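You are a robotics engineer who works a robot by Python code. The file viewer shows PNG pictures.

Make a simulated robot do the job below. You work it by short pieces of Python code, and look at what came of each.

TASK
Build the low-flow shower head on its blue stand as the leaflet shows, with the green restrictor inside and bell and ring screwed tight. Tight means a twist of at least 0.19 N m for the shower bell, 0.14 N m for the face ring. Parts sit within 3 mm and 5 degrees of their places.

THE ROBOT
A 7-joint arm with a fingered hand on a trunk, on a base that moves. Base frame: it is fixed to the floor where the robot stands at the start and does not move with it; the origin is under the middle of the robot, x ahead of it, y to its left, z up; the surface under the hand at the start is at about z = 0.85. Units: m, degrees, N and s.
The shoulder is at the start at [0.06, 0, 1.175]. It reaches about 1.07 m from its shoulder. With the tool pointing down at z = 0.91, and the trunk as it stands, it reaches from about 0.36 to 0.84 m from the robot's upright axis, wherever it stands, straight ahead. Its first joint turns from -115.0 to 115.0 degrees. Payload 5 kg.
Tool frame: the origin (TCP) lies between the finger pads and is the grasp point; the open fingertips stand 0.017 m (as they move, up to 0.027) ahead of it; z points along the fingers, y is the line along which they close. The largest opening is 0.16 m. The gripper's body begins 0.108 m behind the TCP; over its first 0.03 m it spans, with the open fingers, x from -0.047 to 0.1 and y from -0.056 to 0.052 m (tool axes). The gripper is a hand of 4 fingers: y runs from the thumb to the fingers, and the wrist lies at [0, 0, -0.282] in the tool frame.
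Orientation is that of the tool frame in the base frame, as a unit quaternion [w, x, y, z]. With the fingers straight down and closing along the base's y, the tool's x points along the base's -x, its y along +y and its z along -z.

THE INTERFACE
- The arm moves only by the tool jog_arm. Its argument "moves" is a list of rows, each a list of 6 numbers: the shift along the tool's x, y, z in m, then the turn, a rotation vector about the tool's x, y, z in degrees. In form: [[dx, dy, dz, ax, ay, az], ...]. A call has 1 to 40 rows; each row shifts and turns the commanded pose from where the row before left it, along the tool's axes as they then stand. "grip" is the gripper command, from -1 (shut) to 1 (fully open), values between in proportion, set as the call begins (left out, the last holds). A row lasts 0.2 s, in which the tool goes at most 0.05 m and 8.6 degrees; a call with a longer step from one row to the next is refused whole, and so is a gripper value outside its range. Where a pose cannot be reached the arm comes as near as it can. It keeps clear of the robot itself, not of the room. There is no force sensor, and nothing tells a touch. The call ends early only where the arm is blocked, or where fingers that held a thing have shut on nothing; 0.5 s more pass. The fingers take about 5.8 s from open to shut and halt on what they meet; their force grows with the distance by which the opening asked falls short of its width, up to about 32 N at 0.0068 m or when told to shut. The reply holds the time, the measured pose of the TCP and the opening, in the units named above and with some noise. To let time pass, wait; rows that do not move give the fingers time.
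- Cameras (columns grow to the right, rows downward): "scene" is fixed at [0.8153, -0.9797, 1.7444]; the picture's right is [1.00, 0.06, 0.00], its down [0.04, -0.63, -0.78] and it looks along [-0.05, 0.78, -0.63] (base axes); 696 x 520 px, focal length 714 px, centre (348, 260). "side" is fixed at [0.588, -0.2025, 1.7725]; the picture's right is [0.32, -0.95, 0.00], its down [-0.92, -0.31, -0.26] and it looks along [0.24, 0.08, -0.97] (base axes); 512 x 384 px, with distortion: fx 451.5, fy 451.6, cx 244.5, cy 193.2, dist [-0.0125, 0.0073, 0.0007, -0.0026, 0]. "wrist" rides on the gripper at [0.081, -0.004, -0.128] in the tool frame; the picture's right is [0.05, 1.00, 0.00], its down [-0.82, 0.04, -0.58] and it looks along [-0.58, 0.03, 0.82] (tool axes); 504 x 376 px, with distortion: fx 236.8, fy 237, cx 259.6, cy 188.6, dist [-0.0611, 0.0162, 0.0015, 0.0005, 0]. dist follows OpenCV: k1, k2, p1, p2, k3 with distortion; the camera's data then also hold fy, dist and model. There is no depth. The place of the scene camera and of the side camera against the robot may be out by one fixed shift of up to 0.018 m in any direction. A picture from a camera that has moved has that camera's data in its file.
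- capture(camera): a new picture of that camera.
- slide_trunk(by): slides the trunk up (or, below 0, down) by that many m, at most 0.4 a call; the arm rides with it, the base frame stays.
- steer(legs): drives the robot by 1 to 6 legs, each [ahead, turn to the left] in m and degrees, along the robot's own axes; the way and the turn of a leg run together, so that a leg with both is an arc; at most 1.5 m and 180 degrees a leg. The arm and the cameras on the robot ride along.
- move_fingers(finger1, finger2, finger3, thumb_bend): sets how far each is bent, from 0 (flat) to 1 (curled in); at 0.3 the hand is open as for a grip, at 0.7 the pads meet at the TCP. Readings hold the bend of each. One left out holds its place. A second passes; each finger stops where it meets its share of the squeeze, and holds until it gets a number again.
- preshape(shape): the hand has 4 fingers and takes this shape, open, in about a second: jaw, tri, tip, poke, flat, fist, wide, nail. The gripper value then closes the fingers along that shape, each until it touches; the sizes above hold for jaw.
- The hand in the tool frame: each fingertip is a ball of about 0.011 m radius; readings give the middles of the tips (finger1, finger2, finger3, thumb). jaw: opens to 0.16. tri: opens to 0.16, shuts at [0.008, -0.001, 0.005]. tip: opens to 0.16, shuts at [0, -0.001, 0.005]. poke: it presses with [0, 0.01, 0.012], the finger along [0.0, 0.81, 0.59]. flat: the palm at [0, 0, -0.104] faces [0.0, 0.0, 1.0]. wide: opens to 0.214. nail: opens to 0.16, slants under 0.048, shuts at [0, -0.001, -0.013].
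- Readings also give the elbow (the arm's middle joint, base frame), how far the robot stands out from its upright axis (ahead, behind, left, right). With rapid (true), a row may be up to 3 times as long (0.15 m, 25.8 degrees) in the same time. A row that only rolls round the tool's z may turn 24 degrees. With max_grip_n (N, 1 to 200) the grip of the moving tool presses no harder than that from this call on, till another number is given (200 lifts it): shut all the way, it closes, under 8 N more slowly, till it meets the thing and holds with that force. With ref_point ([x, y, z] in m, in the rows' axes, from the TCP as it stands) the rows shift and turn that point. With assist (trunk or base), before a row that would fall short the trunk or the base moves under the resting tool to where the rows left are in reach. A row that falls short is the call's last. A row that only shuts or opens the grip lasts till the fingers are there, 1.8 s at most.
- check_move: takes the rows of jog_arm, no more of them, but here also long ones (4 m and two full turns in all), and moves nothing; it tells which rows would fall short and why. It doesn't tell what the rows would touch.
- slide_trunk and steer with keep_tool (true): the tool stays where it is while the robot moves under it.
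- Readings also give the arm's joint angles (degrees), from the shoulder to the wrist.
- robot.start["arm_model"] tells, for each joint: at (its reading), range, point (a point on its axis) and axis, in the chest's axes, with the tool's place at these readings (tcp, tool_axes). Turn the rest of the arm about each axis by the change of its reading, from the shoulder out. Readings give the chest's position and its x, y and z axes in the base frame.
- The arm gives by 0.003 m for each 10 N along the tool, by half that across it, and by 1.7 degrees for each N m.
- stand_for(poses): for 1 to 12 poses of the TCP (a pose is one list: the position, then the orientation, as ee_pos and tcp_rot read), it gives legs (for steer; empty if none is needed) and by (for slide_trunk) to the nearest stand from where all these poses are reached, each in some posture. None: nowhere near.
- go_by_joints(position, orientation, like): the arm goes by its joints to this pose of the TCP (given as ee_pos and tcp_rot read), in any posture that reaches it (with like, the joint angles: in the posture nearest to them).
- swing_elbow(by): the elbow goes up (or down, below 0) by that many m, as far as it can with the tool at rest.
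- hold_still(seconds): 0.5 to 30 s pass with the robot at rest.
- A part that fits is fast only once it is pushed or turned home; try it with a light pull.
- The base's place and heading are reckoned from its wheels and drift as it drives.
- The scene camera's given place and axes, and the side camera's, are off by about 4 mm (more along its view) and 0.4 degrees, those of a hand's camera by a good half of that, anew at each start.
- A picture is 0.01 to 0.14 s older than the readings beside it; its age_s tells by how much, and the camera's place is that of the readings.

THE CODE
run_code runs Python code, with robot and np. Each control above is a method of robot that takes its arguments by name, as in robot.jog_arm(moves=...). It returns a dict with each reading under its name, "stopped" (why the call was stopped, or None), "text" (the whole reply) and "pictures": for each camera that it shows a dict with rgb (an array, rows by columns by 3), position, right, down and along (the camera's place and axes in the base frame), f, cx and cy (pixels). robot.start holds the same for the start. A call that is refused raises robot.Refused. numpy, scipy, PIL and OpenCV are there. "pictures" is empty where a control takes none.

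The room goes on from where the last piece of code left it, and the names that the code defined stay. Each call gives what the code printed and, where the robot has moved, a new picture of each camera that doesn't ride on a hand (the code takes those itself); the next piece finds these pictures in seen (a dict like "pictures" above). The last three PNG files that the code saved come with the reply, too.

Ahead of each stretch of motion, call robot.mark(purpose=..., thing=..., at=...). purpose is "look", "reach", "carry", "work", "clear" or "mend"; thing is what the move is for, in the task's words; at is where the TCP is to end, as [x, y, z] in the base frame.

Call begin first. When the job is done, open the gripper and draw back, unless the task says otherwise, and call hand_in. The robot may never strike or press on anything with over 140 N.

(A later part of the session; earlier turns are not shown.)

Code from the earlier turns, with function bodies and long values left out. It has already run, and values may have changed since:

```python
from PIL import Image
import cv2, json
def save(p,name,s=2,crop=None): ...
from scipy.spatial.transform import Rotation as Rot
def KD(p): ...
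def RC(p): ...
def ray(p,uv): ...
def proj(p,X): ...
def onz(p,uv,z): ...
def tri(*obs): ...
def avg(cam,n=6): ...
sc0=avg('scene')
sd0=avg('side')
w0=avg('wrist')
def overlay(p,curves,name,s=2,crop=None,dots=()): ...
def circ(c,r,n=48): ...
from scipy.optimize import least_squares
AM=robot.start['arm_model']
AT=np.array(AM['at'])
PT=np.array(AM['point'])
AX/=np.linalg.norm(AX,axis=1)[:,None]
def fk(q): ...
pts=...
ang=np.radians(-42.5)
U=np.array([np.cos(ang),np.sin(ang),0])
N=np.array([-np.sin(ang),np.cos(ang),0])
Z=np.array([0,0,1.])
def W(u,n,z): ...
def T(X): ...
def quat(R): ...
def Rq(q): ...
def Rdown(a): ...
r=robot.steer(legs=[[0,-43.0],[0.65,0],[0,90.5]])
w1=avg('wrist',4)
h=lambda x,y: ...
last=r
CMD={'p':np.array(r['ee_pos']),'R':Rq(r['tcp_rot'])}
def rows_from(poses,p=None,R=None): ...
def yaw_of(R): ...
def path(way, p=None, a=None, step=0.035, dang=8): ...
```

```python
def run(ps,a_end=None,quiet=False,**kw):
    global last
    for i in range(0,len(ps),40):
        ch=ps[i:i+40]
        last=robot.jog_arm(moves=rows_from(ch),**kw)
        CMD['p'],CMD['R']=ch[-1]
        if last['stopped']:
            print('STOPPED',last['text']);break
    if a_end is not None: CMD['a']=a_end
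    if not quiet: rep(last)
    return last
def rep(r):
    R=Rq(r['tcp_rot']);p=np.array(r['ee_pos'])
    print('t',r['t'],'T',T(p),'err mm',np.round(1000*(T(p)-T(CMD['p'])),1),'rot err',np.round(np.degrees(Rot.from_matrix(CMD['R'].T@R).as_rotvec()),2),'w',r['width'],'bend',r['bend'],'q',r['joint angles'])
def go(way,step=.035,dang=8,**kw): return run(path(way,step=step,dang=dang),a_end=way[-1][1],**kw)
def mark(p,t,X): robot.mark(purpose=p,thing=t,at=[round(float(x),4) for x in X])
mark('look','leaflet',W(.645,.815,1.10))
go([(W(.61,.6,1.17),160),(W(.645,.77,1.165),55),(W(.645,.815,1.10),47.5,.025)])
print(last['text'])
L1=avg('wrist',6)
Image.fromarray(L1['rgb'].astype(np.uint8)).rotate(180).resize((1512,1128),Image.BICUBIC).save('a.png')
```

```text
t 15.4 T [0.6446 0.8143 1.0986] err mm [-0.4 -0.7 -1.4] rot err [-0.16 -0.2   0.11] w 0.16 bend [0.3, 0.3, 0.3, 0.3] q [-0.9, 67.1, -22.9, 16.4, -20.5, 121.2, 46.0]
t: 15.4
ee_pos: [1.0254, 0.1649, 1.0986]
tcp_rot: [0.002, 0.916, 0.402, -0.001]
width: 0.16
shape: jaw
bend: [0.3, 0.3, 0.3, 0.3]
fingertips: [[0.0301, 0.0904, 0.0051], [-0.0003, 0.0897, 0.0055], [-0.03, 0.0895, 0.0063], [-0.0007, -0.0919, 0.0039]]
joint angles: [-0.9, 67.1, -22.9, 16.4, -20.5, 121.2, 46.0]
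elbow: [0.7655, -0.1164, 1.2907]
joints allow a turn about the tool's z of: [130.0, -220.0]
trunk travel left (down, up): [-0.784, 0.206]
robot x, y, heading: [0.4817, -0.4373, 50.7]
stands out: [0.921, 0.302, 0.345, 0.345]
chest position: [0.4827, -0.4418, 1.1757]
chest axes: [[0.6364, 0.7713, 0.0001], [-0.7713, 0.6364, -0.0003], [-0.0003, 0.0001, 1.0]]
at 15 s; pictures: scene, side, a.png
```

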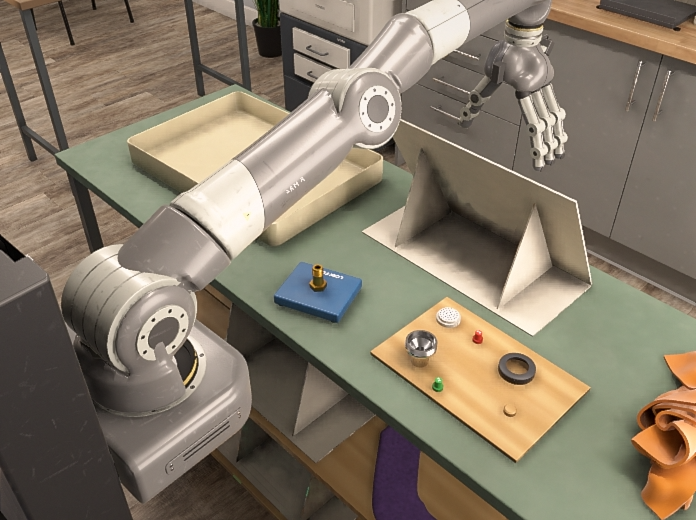

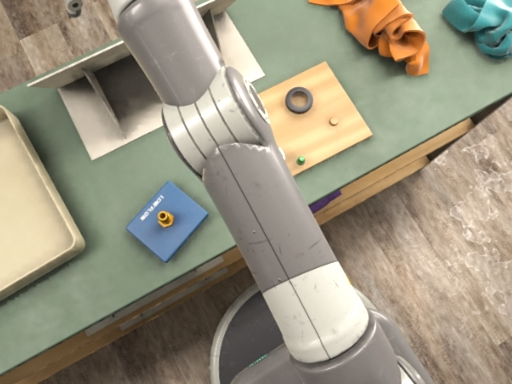

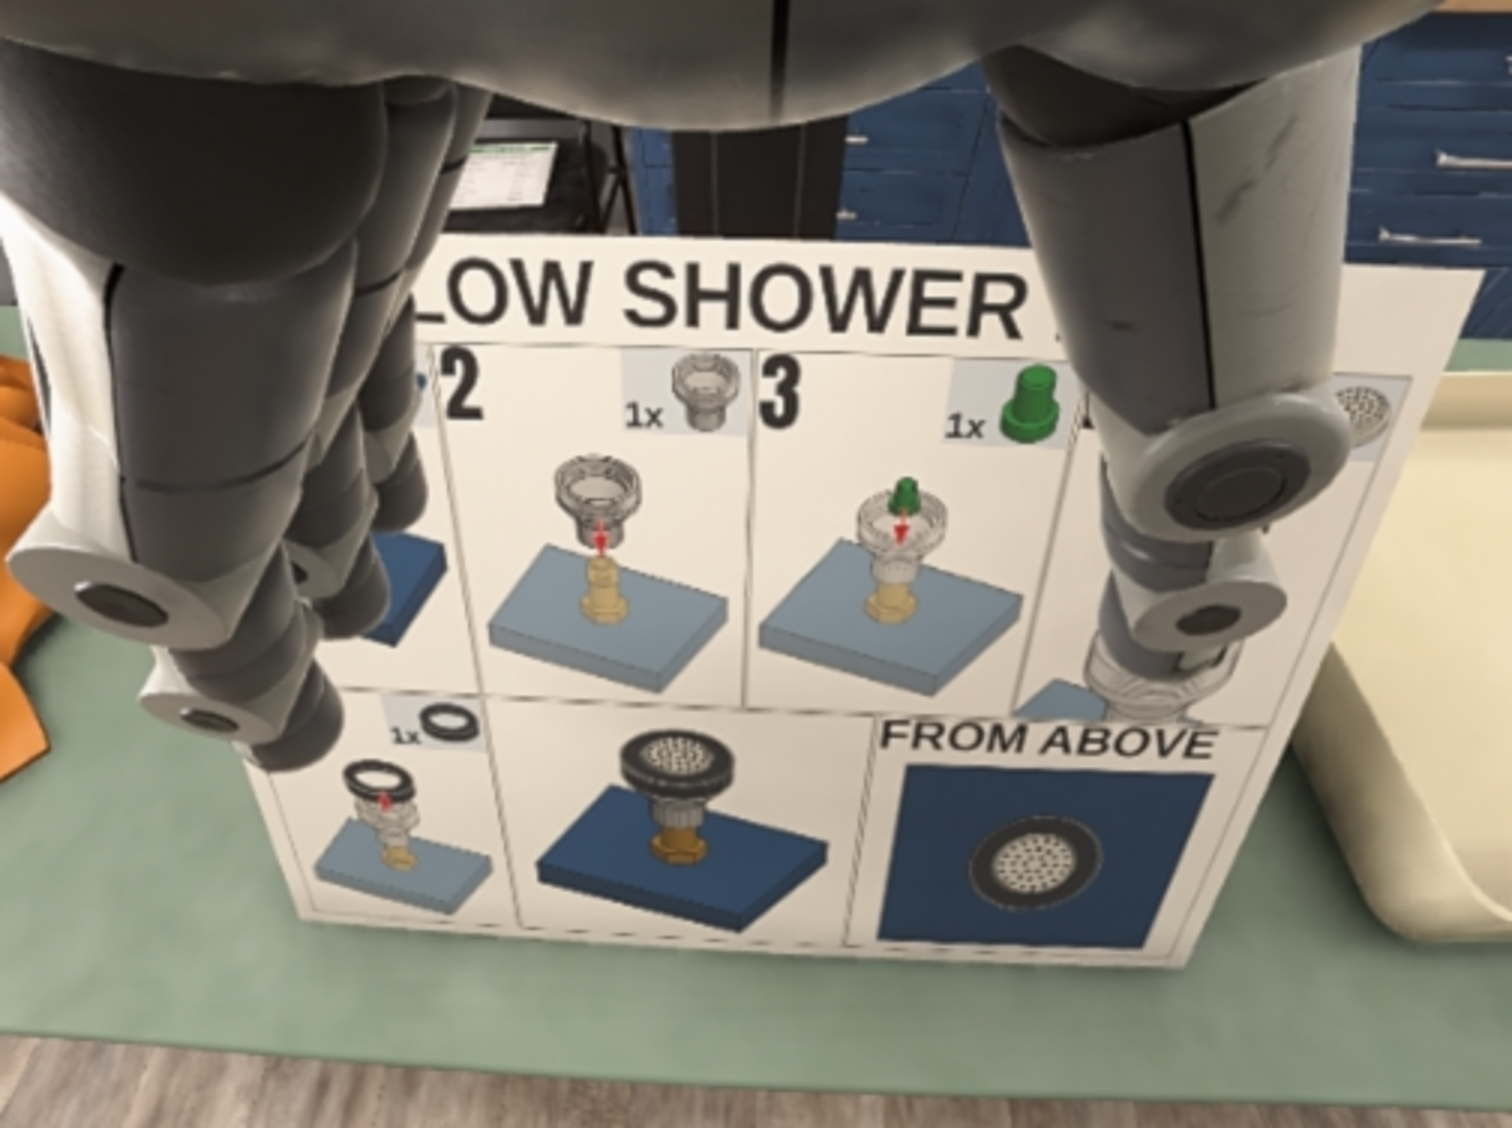

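```python
g=lambda x,y:(503-(x/3-1/3),375-(y/3-1/3))
A=onz(L1,g(300,920),.854);B=onz(L1,g(1184,967),.854);print(T(A),T(B),T(onz(L1,g(1485,271),1.113)))
def leafpts(nx=1260,ny=891):
    s,t=np.meshgrid(np.linspace(0,1,nx),np.linspace(0,1,ny))
    return (W(.855,.708,1.113)+s[...,None]*W(-.422,0,0)+t[...,None]*W(0,.144,-.259))
def rect(p,name):
    X=leafpts();uv=proj(p,X.reshape(-1,3)).reshape(*X.shape[:2],2).astype(np.float32)
    im=cv2.remap(p['rgb'].astype(np.float32),uv[...,0],uv[...,1],cv2.INTER_CUBIC)
    Image.fromarray(np.clip(im,0,255).astype(np.uint8)).save(name)
rect(L1,'a.png')
# hand-eye
Rl=Rq(last['tcp_rot']);print(Rl.T@(L1['position']-np.array(last['ee_pos'])),'\n',Rl.T@RC(L1))
HE_p=np.array([.0808,-.004,-.1277]);HE_R=Rot.from_matrix(Rl.T@RC(L1)).as_matrix()
def camat(p,R):
    c=dict(L1);C=R@HE_R;c['position']=p+R@HE_p;c['right'],c['down'],c['along']=C.T;return c
mask=np.ones((376,504),np.uint8)
for poly in ([(0,0),(490,90),(410,300),(425,520),(385,630),(330,765),(240,765),(140,700),(10,590),(50,450),(0,280)],[(985,60),(1360,40),(1345,480),(1280,630),(1200,680),(1100,660),(1100,440)],[(0,0),(1512,0),(1360,45),(780,135),(0,50)]):
    cv2.fillPoly(mask,[np.array([g(*q) for q in poly]).astype(np.int32)],0)
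X=leafpts(42,30)
def vis(c,Xs):
    uv=np.round(proj(c,Xs.reshape(-1,3))).astype(int);ok=(uv[:,0]>=0)&(uv[:,0]<504)&(uv[:,1]>=0)&(uv[:,1]<376)
    return round(mask[uv[ok,1],uv[ok,0]].sum()/len(uv),2)
for u,n,z in [(.645,.79,1.16),(.645,.76,1.17),(.63,.79,1.16),(.61,.79,1.16),(.66,.76,1.17)]:
    print((u,n,z),[(a,vis(camat(W(u,n,z),Rdown(a)),X[3:17,1:11]),vis(camat(W(u,n,z),Rdown(a)),X[3:17,31:41])) for a in (30,40,47.5,60,75,90,105,120)])
im=Image.fromarray(L1['rgb'].astype(np.uint8)).rotate(180).crop((165,112,365,215));im.resize((1600,824),Image.LANCZOS).save('b.png')
```

```text
[0.8526 0.8561 0.854 ] [0.4288 0.8558 0.854 ] [0.424  0.6988 1.113 ]
[ 0.0816 -0.005  -0.129 ] 
 [[ 0.0522 -0.8154 -0.5765]
 [ 0.9986  0.0427  0.0303]
 [-0.     -0.5773  0.8166]]
(0.645, 0.79, 1.16) [(30, np.float64(0.76), np.float64(0.75)), (40, np.float64(0.55), np.float64(0.7)), (47.5, np.float64(0.49), np.float64(0.76)), (60, np.float64(0.59), np.float64(0.94)), (75, np.float64(0.89), np.float64(1.0)), (90, np.float64(1.0), np.float64(0.73)), (105, np.float64(1.0), np.float64(0.32)), (120, np.float64(1.0), np.float64(0.1))]
(0.645, 0.76, 1.17) [(30, np.float64(0.94), np.float64(0.76)), (40, np.float64(0.78), np.float64(0.83)), (47.5, np.float64(0.66), np.float64(0.96)), (60, np.float64(0.59), np.float64(1.0)), (75, np.float64(0.74), np.float64(0.91)), (90, np.float64(1.0), np.float64(0.44)), (105, np.float64(1.0), np.float64(0.16)), (120, np.float64(1.0), np.float64(0.02))]
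(0.63, 0.79, 1.16) [(30, np.float64(0.76), np.float64(0.87)), (40, np.float64(0.49), np.float64(0.77)), (47.5, np.float64(0.38), np.float64(0.8)), (60, np.float64(0.43), np.float64(0.94)), (75, np.float64(0.76), np.float64(1.0)), (90, np.float64(1.0), np.float64(0.86)), (105, np.float64(1.0), np.float64(0.47)), (120, np.float64(1.0), np.float64(0.24))]
(0.61, 0.79, 1.16) [(30, np.float64(0.81), np.float64(0.99)), (40, np.float64(0.49), np.float64(0.88)), (47.5, np.float64(0.26), np.float64(0.86)), (60, np.float64(0.23), np.float64(0.94)), (75, np.float64(0.56), np.float64(1.0)), (90, np.float64(1.0), np.float64(0.96)), (105, np.float64(1.0), np.float64(0.66)), (120, np.float64(1.0), np.float64(0.44))]
(0.66, 0.76, 1.17) [(30, np.float64(0.96), np.float64(0.67)), (40, np.float64(0.8), np.float64(0.83)), (47.5, np.float64(0.73), np.float64(0.96)), (60, np.float64(0.72), np.float64(1.0)), (75, np.float64(0.89), np.float64(0.84)), (90, np.float64(1.0), np.float64(0.3)), (105, np.float64(1.0), np.float64(0.04)), (120, np.float64(1.0), np.float64(0.0))]
at 15 s; pictures: a.png, b.png
```

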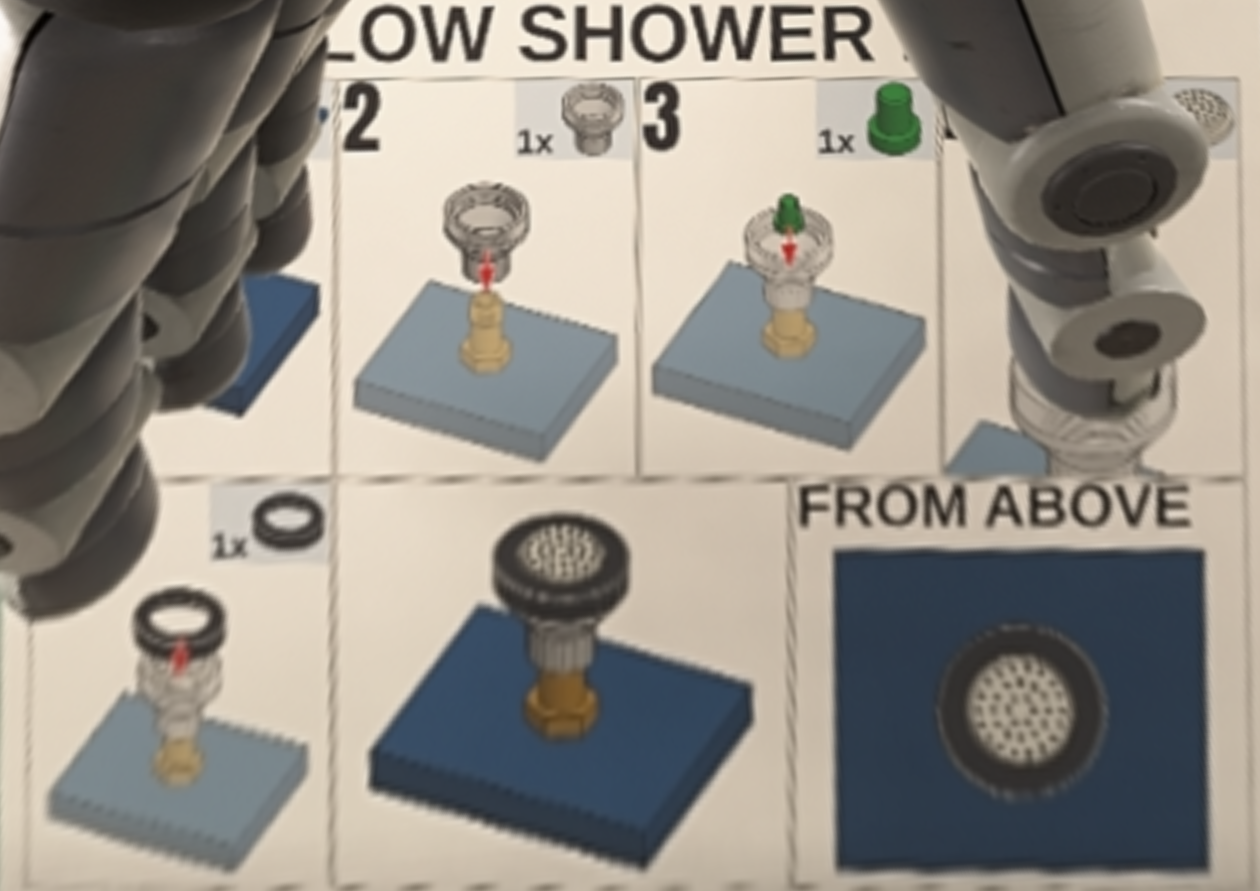

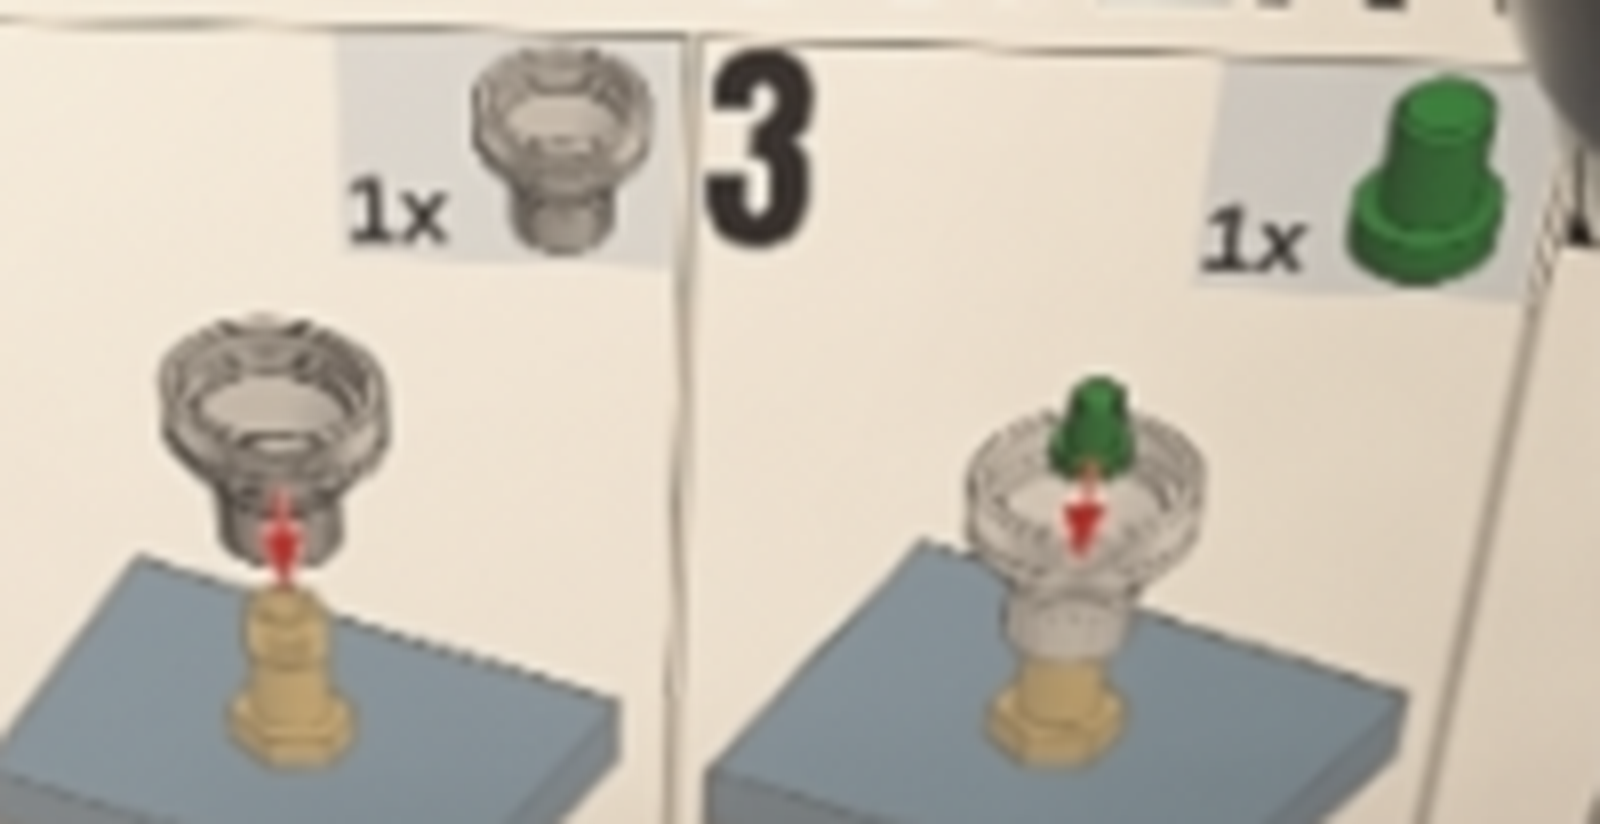

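```python
VIEWS={'w1':(w1,r),'L1':(L1,last)}
mark('reach','shower bell',W(.76,.47,.89))
go([(W(.65,.79,1.16),77)])
L2=avg('wrist',6);VIEWS['L2']=(L2,last)
rect(L2,'a.png')
```

```text
t 16.7 T [0.6505 0.7903 1.1589] err mm [ 0.5  0.3 -1.1] rot err [-0.02 -0.16  0.07] w 0.16 bend [0.3, 0.3, 0.3, 0.3] q [-1.8, 57.8, -20.0, 25.5, -24.8, 121.3, 15.1]
at 17 s; pictures: scene, side, a.png
```

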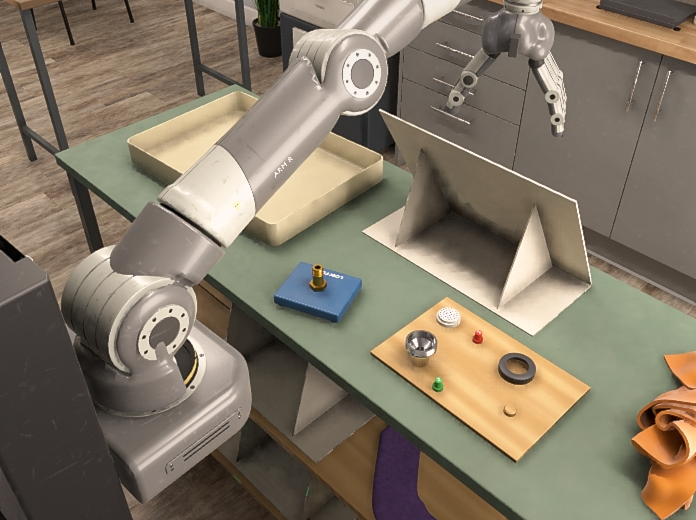

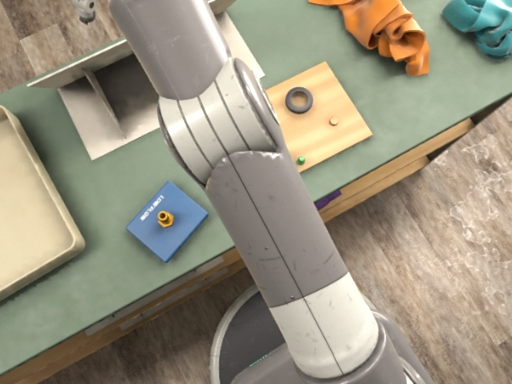

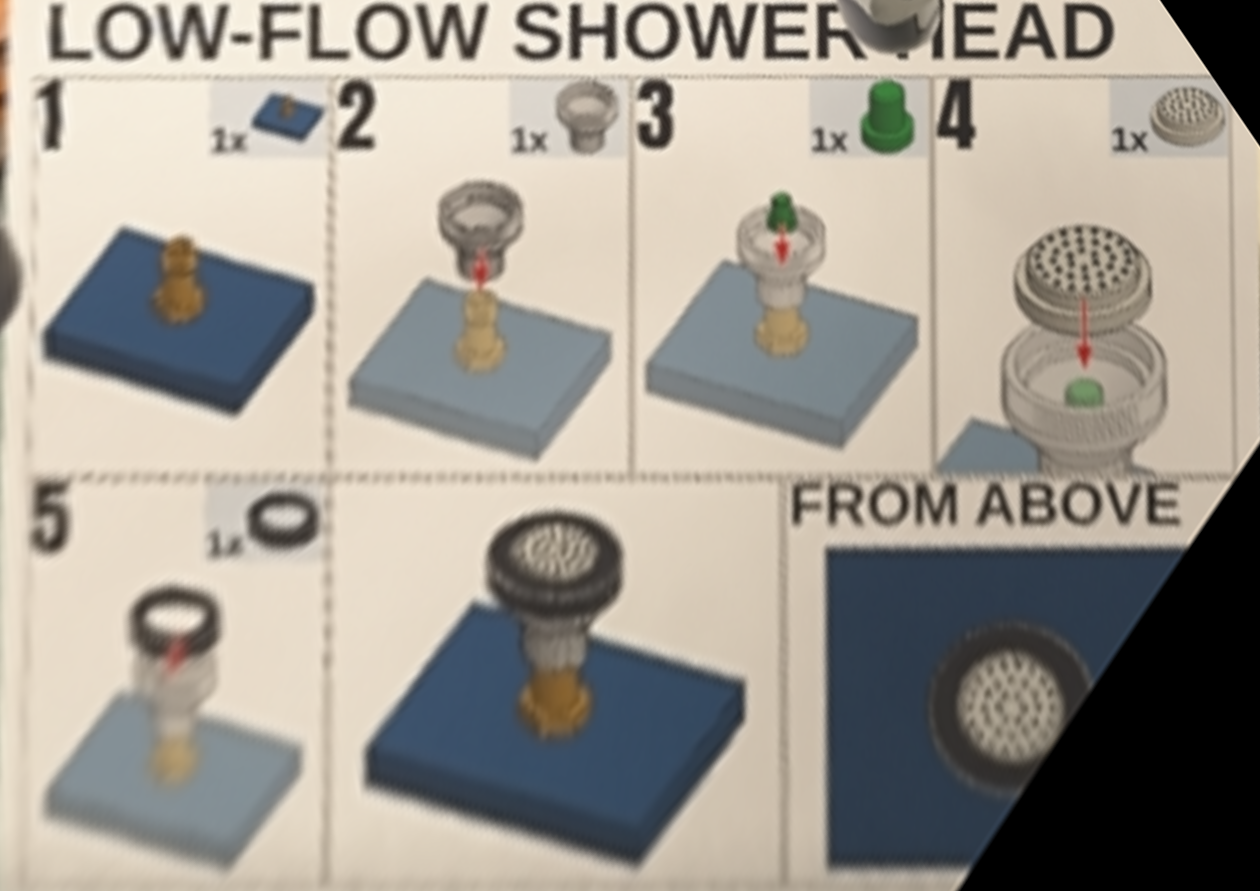

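```python
def snap(name,n=4):
    p=avg('wrist',n);VIEWS[name]=(p,last);return p
go([(W(.69,.575,1.15),145)])
v1=snap('v1')
go([(W(.735,.485,1.03),215)],grip=0.5)
v2=snap('v2');print(last['text'])
save(v1,'a.png',3);save(v2,'b.png',3)
```

```text
t 19.1 T [0.6898 0.5732 1.1478] err mm [-0.2 -1.8 -2.2] rot err [-0.44  0.14 -0.31] w 0.16 bend [0.3, 0.3, 0.3, 0.3] q [0.4, 14.3, -8.1, 97.7, -20.5, 80.0, -36.7]
t 21.3 T [0.7355 0.4831 1.0288] err mm [ 0.5 -1.9 -1.2] rot err [ 0.14 -0.07 -0.28] w 0.1171 bend [0.4, 0.4, 0.4, 0.41] q [12.4, 11.3, -1.9, 121.2, -14.3, 55.4, -104.0]
t: 21.3
ee_pos: [0.8686, -0.1407, 1.0288]
tcp_rot: [0.001, -0.303, 0.953, -0.001]
width: 0.1171
shape: jaw
bend: [0.4, 0.4, 0.4, 0.41]
fingertips: [[0.0298, 0.0701, 0.0054], [0.0003, 0.0702, 0.0061], [-0.0301, 0.0698, 0.0055], [-0.0002, -0.0721, 0.0039]]
joint angles: [12.4, 11.3, -1.9, 121.2, -14.3, 55.4, -104.0]
elbow: [0.6138, -0.3261, 1.546]
joints allow a turn about the tool's z of: [360.0, -70.0]
trunk travel left (down, up): [-0.784, 0.206]
robot x, y, heading: [0.4817, -0.4374, 50.7]
stands out: [0.545, 0.302, 0.345, 0.345]
chest position: [0.483, -0.4418, 1.1757]
chest axes: [[0.6364, 0.7713, -0.0001], [-0.7713, 0.6364, -0.0001], [0.0, 0.0001, 1.0]]
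at 21 s; pictures: scene, side, a.png, b.png
```

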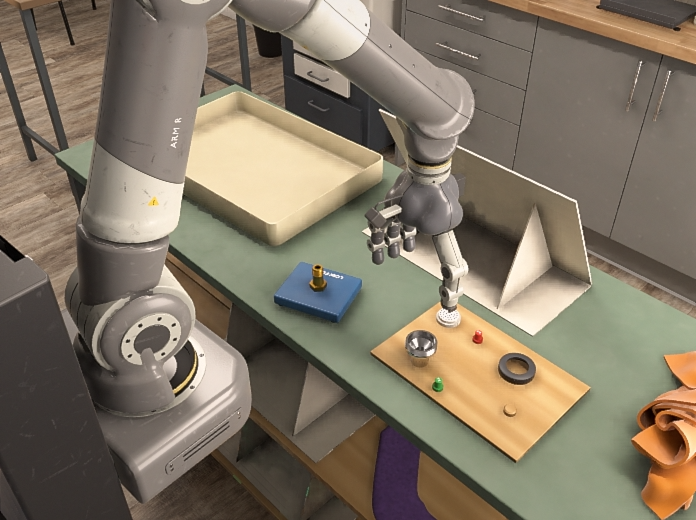

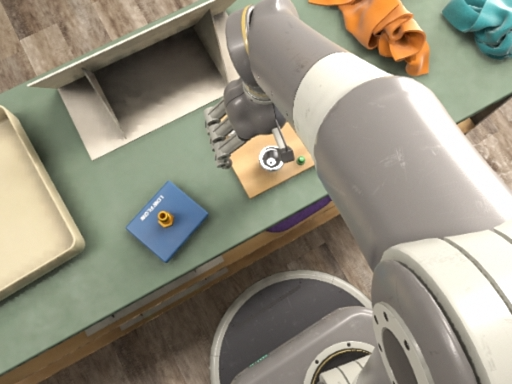

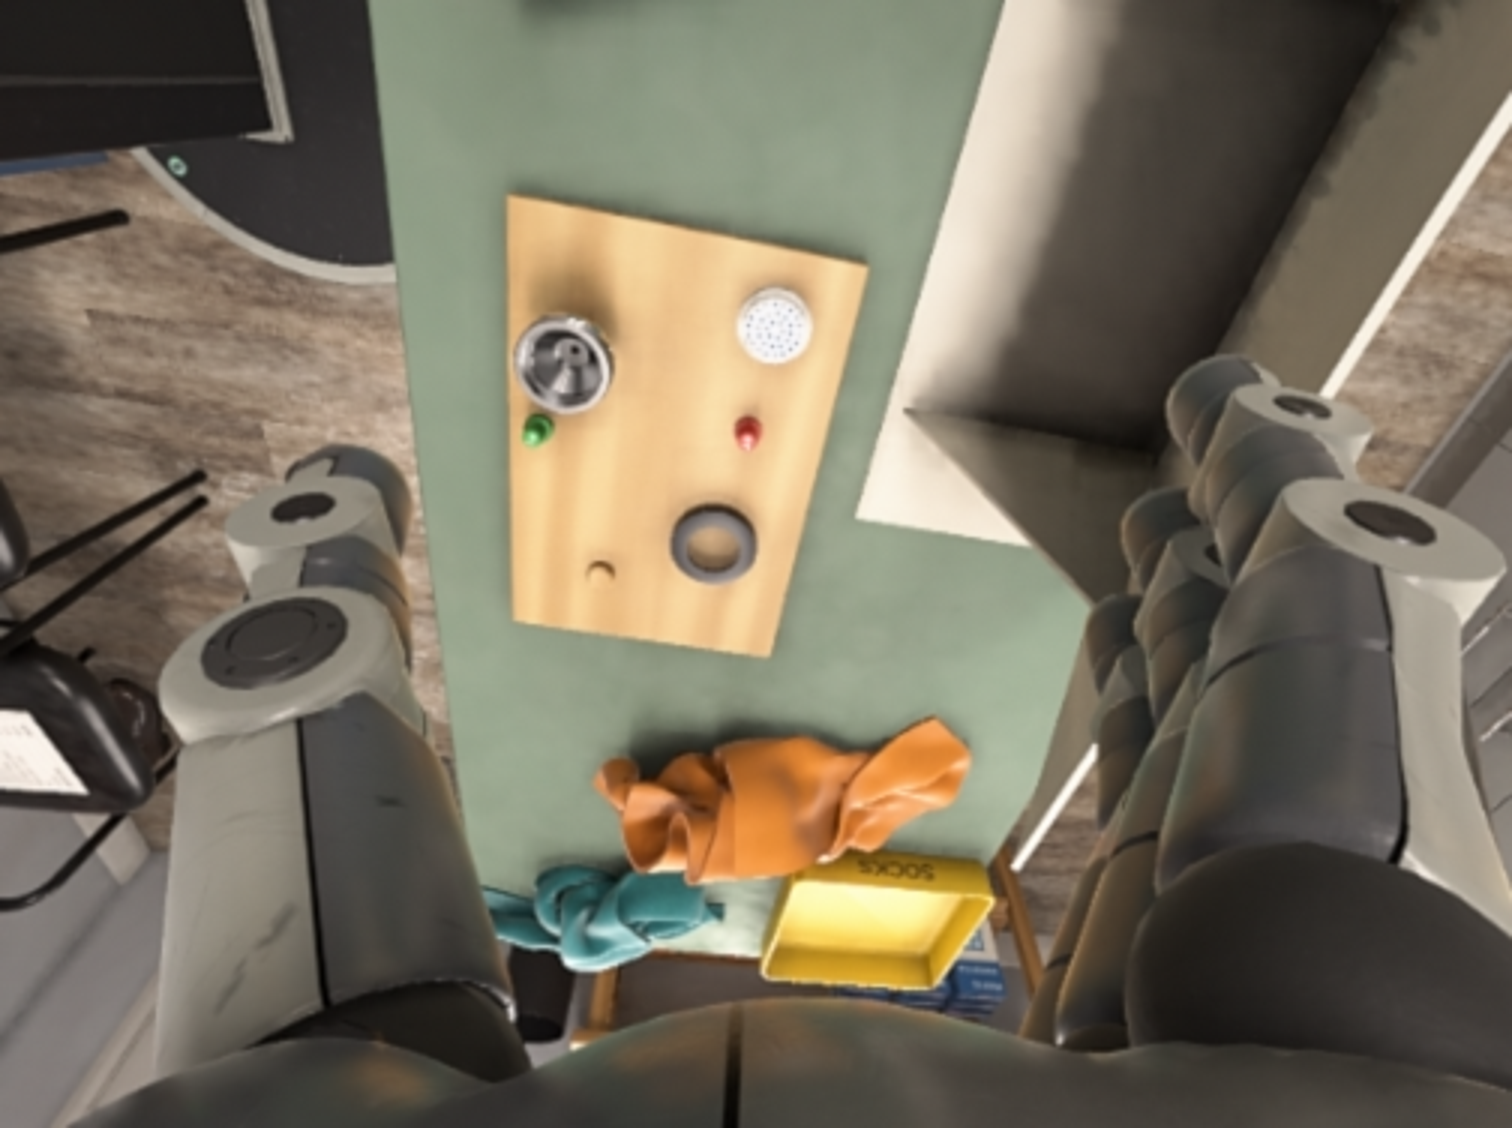

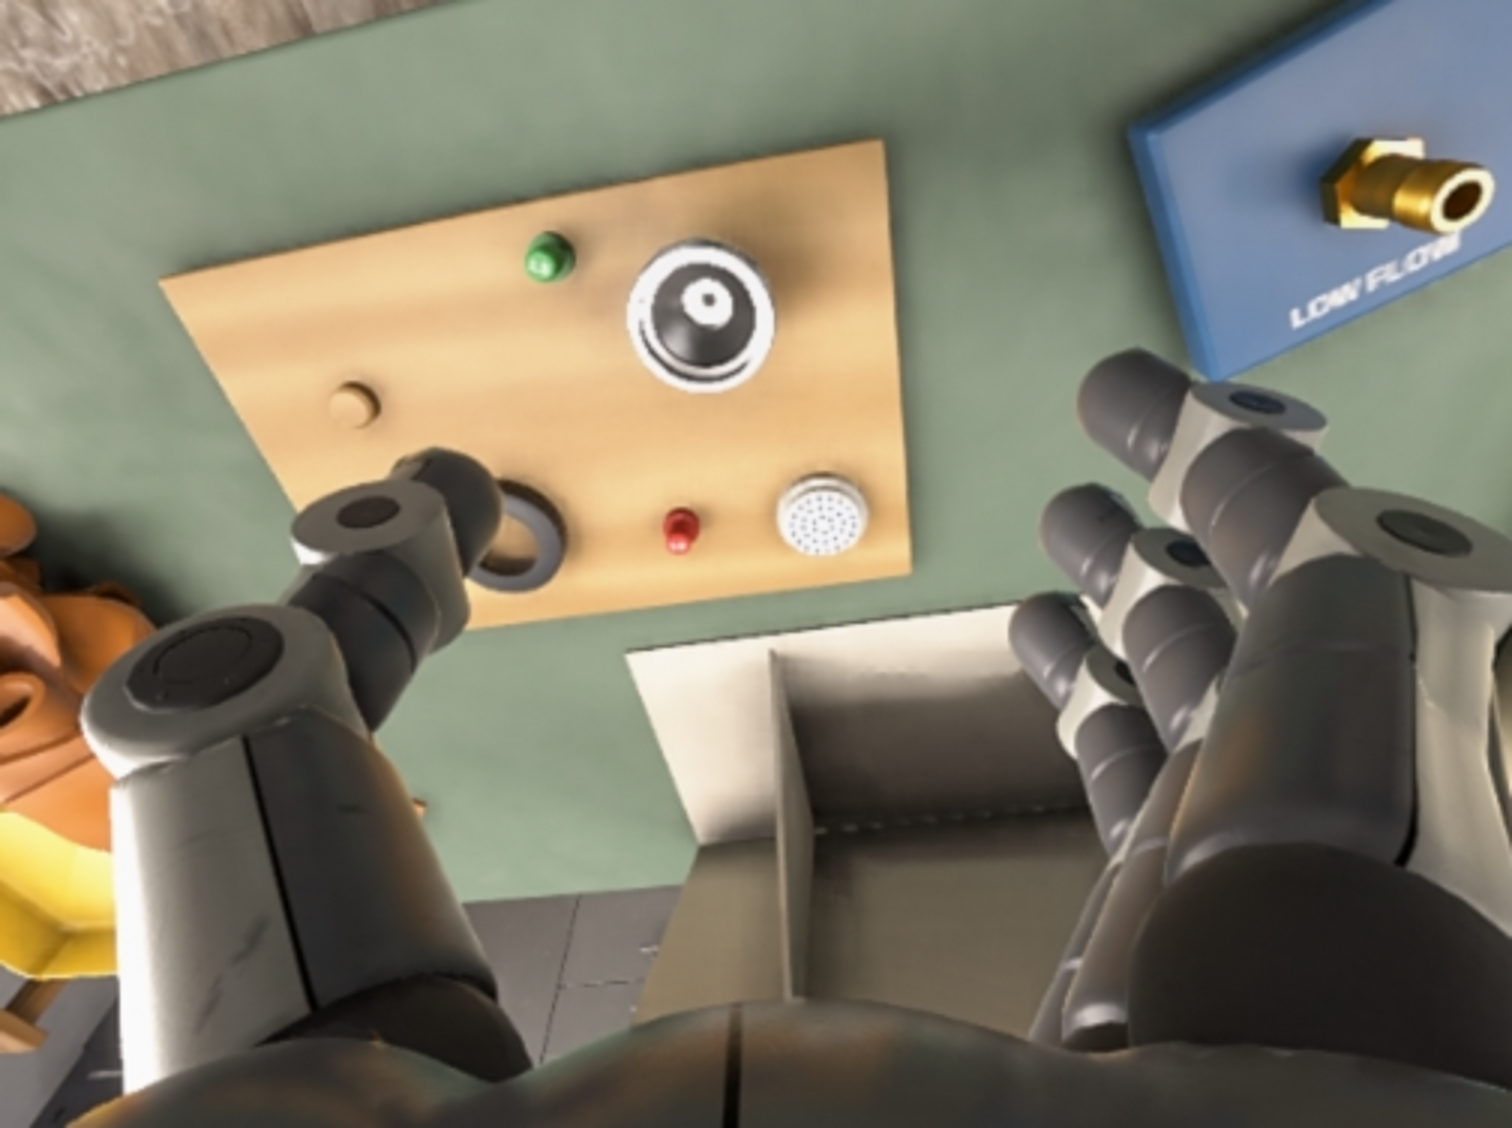

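```python
def px(x,y,s,o=(0,0)): return np.array([(x+.5)/s-.5+o[0],(y+.5)/s-.5+o[1]])
CAMS={'sc':sc0,'sd':sd0,'w0':w0}
for k,(p,_) in VIEWS.items(): CAMS[k]=p
OBS=[]
def add(cam,s,d,o=(0,0),sig=.35):
    for k,(x,y) in d.items(): OBS.append((cam,k,px(x,y,s,o),sig))
add('v1',3,dict(bL=(508,195),bT=(868,265),bR=(770,657),bB=(513,620),plate=(774,328),ring=(713,546),bell=(564,363),l2=(857,517)))
add('v2',3,dict(bL=(883,139),bT=(911,572),bB=(159,279),plate=(821,522),bell=(701,317),nip=(1462,198),l2=(626,654),lb2=(700,845),green=(545,264),red=(680,539)))
add('w1',2,dict(bT=(396,254),bR=(32,221),plate=(334,194),nip=(675,45),l1=(683,318),l2=(209,274),lb1=(636,466),ring=(119,157)))
add('w0',2,dict(bL=(340,414),bT=(478,506),l1=(674,405),l2=(418,571),nip=(471,376),bell=(322,500),plate=(426,511),ring=(343,558)),sig=.5)
add('sc',6,dict(bL=(62,402),bT=(522,70),bR=(1385,615),bB=(938,1052),plate=(532,176),bell=(368,338),ring=(944,485),green=(472,567),red=(712,281),l2=(1040,306)),(360,285))
add('sc',10,dict(nip=(526,221)),(265,245))
add('sc',2,dict(l1=(725,463),lt1=(760,219),lb2=(1182,572)),sig=.6)
add('sd',7,dict(bL=(385,1003),bT=(79,453),bR=(914,42),bB=(1245,555),plate=(267,497),bell=(538,719),ring=(729,312),green=(744,727),red=(470,400),l2=(492,138)),(195,55))
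add('sd',2.5,dict(nip=(408,540),l1=(231,400),lt1=(70,214),lb2=(566,30),lb1=(146,222)),sig=.5)
add('L1',3,dict(lt1=(1511-1485,1127-271)),sig=.8)
def adj(p,dx):
    c=dict(p);C=Rot.from_matrix(RC(p)).as_matrix();c['position']=p['position']+C@dx[:3];C=C@Rot.from_rotvec(dx[3:]).as_matrix();c['right'],c['down'],c['along']=C.T;return c
def bundle(verbose=True):
    names=sorted({o[1] for o in OBS});cams=sorted({o[0] for o in OBS})
    X0=[]
    for n in names:
        ob=[(CAMS[c],uv) for c,k,uv,_ in OBS if k==n]
        X0.append(tri(*ob)[0])
    X0=np.array(X0)
    sig={c:np.array([.0003]*3+[np.radians(.06)]*3) for c in cams}
    sig['sc']=sig['sd']=np.array([.02]*3+[.012]*3);sig['w0']=np.array([.01]*3+[.01]*3)
    def unpack(x):
        he=x[:6];cs={}
        for i,c in enumerate(cams):
            d=x[6+6*i:12+6*i];cs[c]=adj(CAMS[c],d+(he if c not in('sc','sd') else 0))
        return he,cs,dict(zip(names,x[6+6*len(cams):].reshape(-1,3)))
    def res(x):
        he,cs,X=unpack(x)
        r=[(proj(cs[c],X[k])[0]-uv)/s for c,k,uv,s in OBS]
        r+=[he/np.array([.0025,.0025,.004,.004,.004,.004])]+[x[6+6*i:12+6*i]/sig[c] for i,c in enumerate(cams)]
        r+=[np.array([X['bL'][2]-X[k][2] for k in('bT','bR','bB')]+[X['l1'][2]-X['l2'][2]])/.0003]
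        return np.concatenate(r)
    s=least_squares(res,np.r_[np.zeros(6+6*len(cams)),X0.ravel()],x_scale=.001,loss='soft_l1',f_scale=2)
    he,cs,X=unpack(s.x);sdv=np.sqrt(np.diag(np.linalg.inv(s.jac.T@s.jac)))
    if verbose:
        print('cost',s.cost,len(OBS),'he mm (tool)',1000*HE_R@he[:3],np.degrees(he[3:]),'sd',1000*sdv[:3],np.degrees(sdv[3:6]))
        for i,n in enumerate(names): print(n,T(X[n]),np.round(1000*sdv[6+6*len(cams)+3*i:][:3],1))
        for c,k,uv,sg in OBS:
            e=proj(cs[c],X[k])[0]-uv
            if np.abs(e).max()>.6: print('  res',c,k,e)
    return he,cs,X
he,CS,XP=bundle()
for k,(p,rr) in VIEWS.items():
    Rl=Rq(rr['tcp_rot']);print(k,Rl.T@(p['position']-np.array(rr['ee_pos'])),np.degrees(Rot.from_matrix(Rl.T@RC(p)@HE_R.T).as_rotvec()))
print(robot.capture(camera='wrist').keys())
```

```text
cost 44.134140954239165 64 he mm (tool) [-1.6619  1.7674  0.3494] [ 0.1625  0.083  -0.0903] sd [0.8703 1.9851 2.8389] [0.1297 0.1294 0.1416]
bB [0.9884 0.4267 0.8555] [1.1 1.3 3.6]
bL [0.6877 0.4286 0.8554] [0.7 0.7 3.6]
bR [0.9887 0.6271 0.8554] [1.3 1.1 3.6]
bT [0.6881 0.628  0.8555] [0.8 0.6 3.6]
bell [0.7604 0.4711 0.9014] [0.7 0.7 3.5]
green [0.8189 0.4482 0.8751] [0.8 0.8 3.6]
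l1 [0.4319 0.6633 0.85  ] [1.1 1.4 3.6]
l2 [0.8541 0.6642 0.85  ] [1.1 0.8 3.6]
lb1 [0.4321 0.8457 0.8583] [2.3 4.7 6.1]
lb2 [0.853  0.8494 0.8535] [2.3 1.7 4.1]
lt1 [0.433  0.703  1.1153] [1.4 1.1 3.4]
nip [0.5162 0.4647 0.9179] [0.8 0.9 3.5]
plate [0.7297 0.5814 0.8694] [0.7 0.6 3.6]
red [0.7972 0.5772 0.8769] [1.  0.8 3.7]
ring [0.8852 0.5676 0.8692] [1.  0.9 3.6]
  res v1 bL [ 0.1202 -0.6197]
  res v1 ring [-0.2482  0.6089]
  res v2 plate [ 0.6397 -0.3041]
  res v2 red [-0.0804  0.799 ]
  res w1 plate [-0.2096  0.6172]
  res w0 l2 [-0.2041 -1.343 ]
  res w0 plate [-0.2551  0.6937]
  res w0 ring [0.0782 0.6175]
  res sc bL [ 0.1858 -0.8175]
  res sd nip [-0.5118 -0.6479]
  res sd lb2 [-0.3306 -0.8409]
  res sd lb1 [-0.2097  0.8716]
w1 [ 0.0821 -0.0032 -0.1276] [ 0.0587 -0.0119  0.0536]
L1 [ 0.0816 -0.005  -0.129 ] [-0.  0.  0.]
L2 [ 0.081  -0.0032 -0.129 ] [-0.062   0.0494  0.0039]
v1 [ 0.0806 -0.004  -0.128 ] [ 0.0045 -0.119   0.0586]
v2 [ 0.0812 -0.0051 -0.1278] [-0.0466 -0.085   0.013 ]
dict_keys(['stopped', 'text', 'taken', 'pictures'])
at 21 s; pictures: none, as the robot has not moved
```

```python
HE_p=np.mean([Rq(rr['tcp_rot']).T@(p['position']-np.array(rr['ee_pos'])) for p,rr in VIEWS.values()],0);print(HE_p)
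HE_p=np.array([.0812,-.0041,-.1281])
HE_R=Rot.from_matrix(np.array([Rq(rr['tcp_rot']).T@RC(p) for p,rr in VIEWS.values()])).mean().as_matrix()
def tool_of(p):
    R=Rot.from_matrix(RC(p)@HE_R.T).as_matrix();return p['position']-R@HE_p,R
def ball(c,X,r=.011):
    d=X-c['position'];L=np.linalg.norm(d);d/=L;a=np.cross(d,[.3,.5,.1]);a/=np.linalg.norm(a);b=np.cross(d,a)
    t=np.linspace(0,2*np.pi,40)[:,None];rr=r*L/np.sqrt(L*L-r*r);return X+rr*(np.cos(t)*a+np.sin(t)*b)
c=adj(v2,he);p,R=tool_of(v2)
tips=np.array([[.03,.07,.0058],[0,.07,.0058],[-.03,.07,.0058],[0,-.072,.004]])
overlay(c,[(ball(c,p+R@t),'red') for t in tips]+[(ball(c,p+R@t+(c['position']-v2['position'])),'cyan') for t in tips],'a.png',5,(110,95,420,260))
c=dict(CS['sc']);c['rgb']=avg('scene')['rgb']
overlay(c,[(ball(c,p+R@t),'red') for t in tips],'b.png',8,(355,220,500,375))
c=CS['v2'];b=XP['bell']
i1=overlay(c,[(circ(b,.026),'red'),(circ(b,.0215),'red')],None,10,(200,70,268,138))
c=CS['sc']
i2=overlay(c,[(circ(b,.026),'red'),(circ(b-.01*Z,.026),'cyan'),(circ(b-.041*Z,.0145),'cyan')],None,14,(398,324,446,372))
def cat(ims,name):
    o=Image.new('RGB',(sum(i.width for i in ims),max(i.height for i in ims)));x=0
    for i in ims:o.paste(i,(x,0));x+=i.width
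    o.save(name)
cat([i1,i2],'c.png')
```

```text
[ 0.0813 -0.0041 -0.1283]
at 21 s; pictures: a.png, b.png, c.png
```

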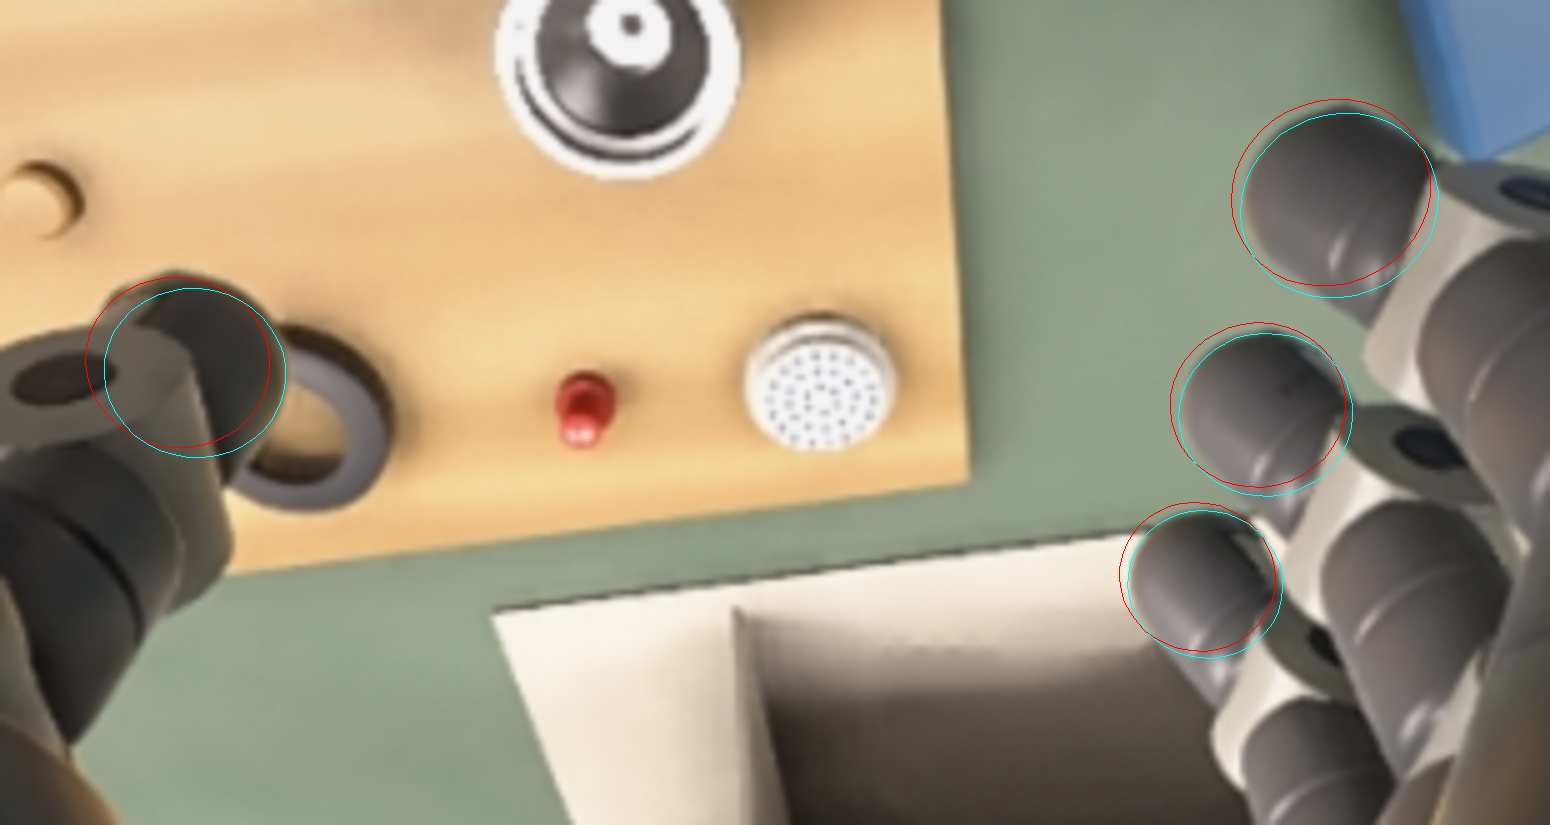

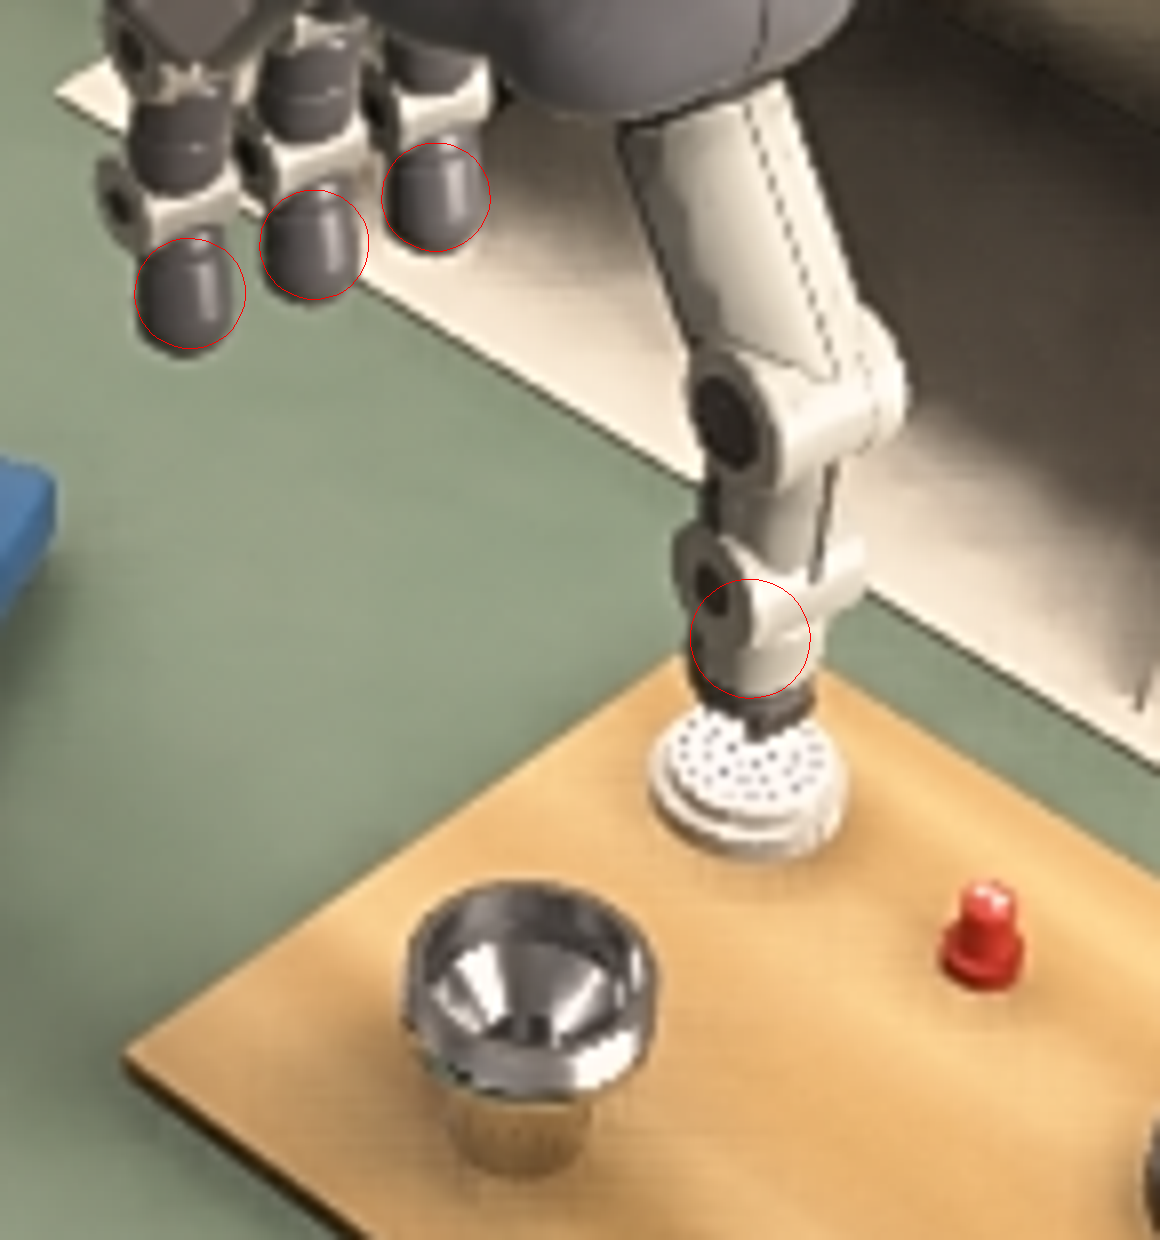

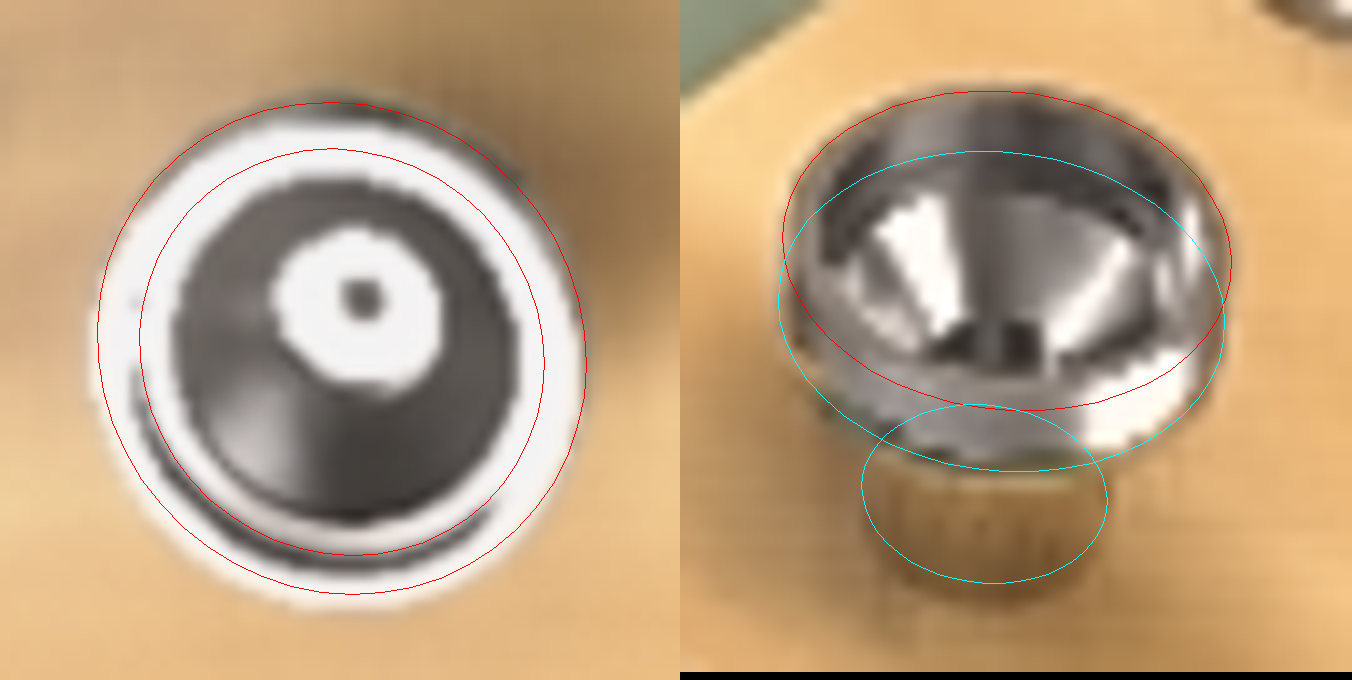

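```python
go([(W(.7604,.4705,.95),262,.02)],grip=0.0)
v3=snap('v3');print(last['text'])
p,R=tool_of(v3);print(T(p),np.degrees(Rot.from_matrix(CMD['R'].T@R).as_rotvec()))
save(v3,'a.png',3)
c=adj(v3,he);b=XP['bell']+.001*Z
uv=proj(c,b)[0];cr=(int(uv[0])-60,int(uv[1])-60,int(uv[0])+60,int(uv[1])+60);print(cr)
overlay(c,[(circ(b,.0263),'red'),(circ(b-.011*Z,.0263),'cyan')],'b.png',8,cr,[(b,'red')])
```

```text
t 22.9 T [0.7616 0.4692 0.9492] err mm [ 1.2 -1.3 -0.8] rot err [-0.1  -0.24 -0.13] w 0.0776 bend [0.51, 0.51, 0.51, 0.51] q [22.7, 19.1, 5.0, 125.5, -13.1, 41.2, -148.3]
t: 22.9
ee_pos: [0.8785, -0.1686, 0.9492]
tcp_rot: [0.001, -0.657, 0.754, 0.002]
width: 0.0776
shape: jaw
bend: [0.51, 0.51, 0.51, 0.51]
fingertips: [[0.0302, 0.0498, 0.0063], [-0.0004, 0.0497, 0.0057], [-0.0299, 0.05, 0.0061], [0.0, -0.0524, 0.0047]]
joint angles: [22.7, 19.1, 5.0, 125.5, -13.1, 41.2, -148.3]
elbow: [0.6652, -0.3166, 1.5264]
joints allow a turn about the tool's z of: [360.0, -60.0]
trunk travel left (down, up): [-0.784, 0.206]
robot x, y, heading: [0.4817, -0.4374, 50.7]
stands out: [0.525, 0.302, 0.345, 0.345]
chest position: [0.4829, -0.4421, 1.1757]
chest axes: [[0.6364, 0.7713, 0.0001], [-0.7713, 0.6364, 0.0001], [0.0, -0.0002, 1.0]]
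[0.7611 0.4698 0.9496] [-0.0172 -0.1149 -0.0106]
(196, 85, 316, 205)
at 23 s; pictures: scene, side, a.png, b.png
```

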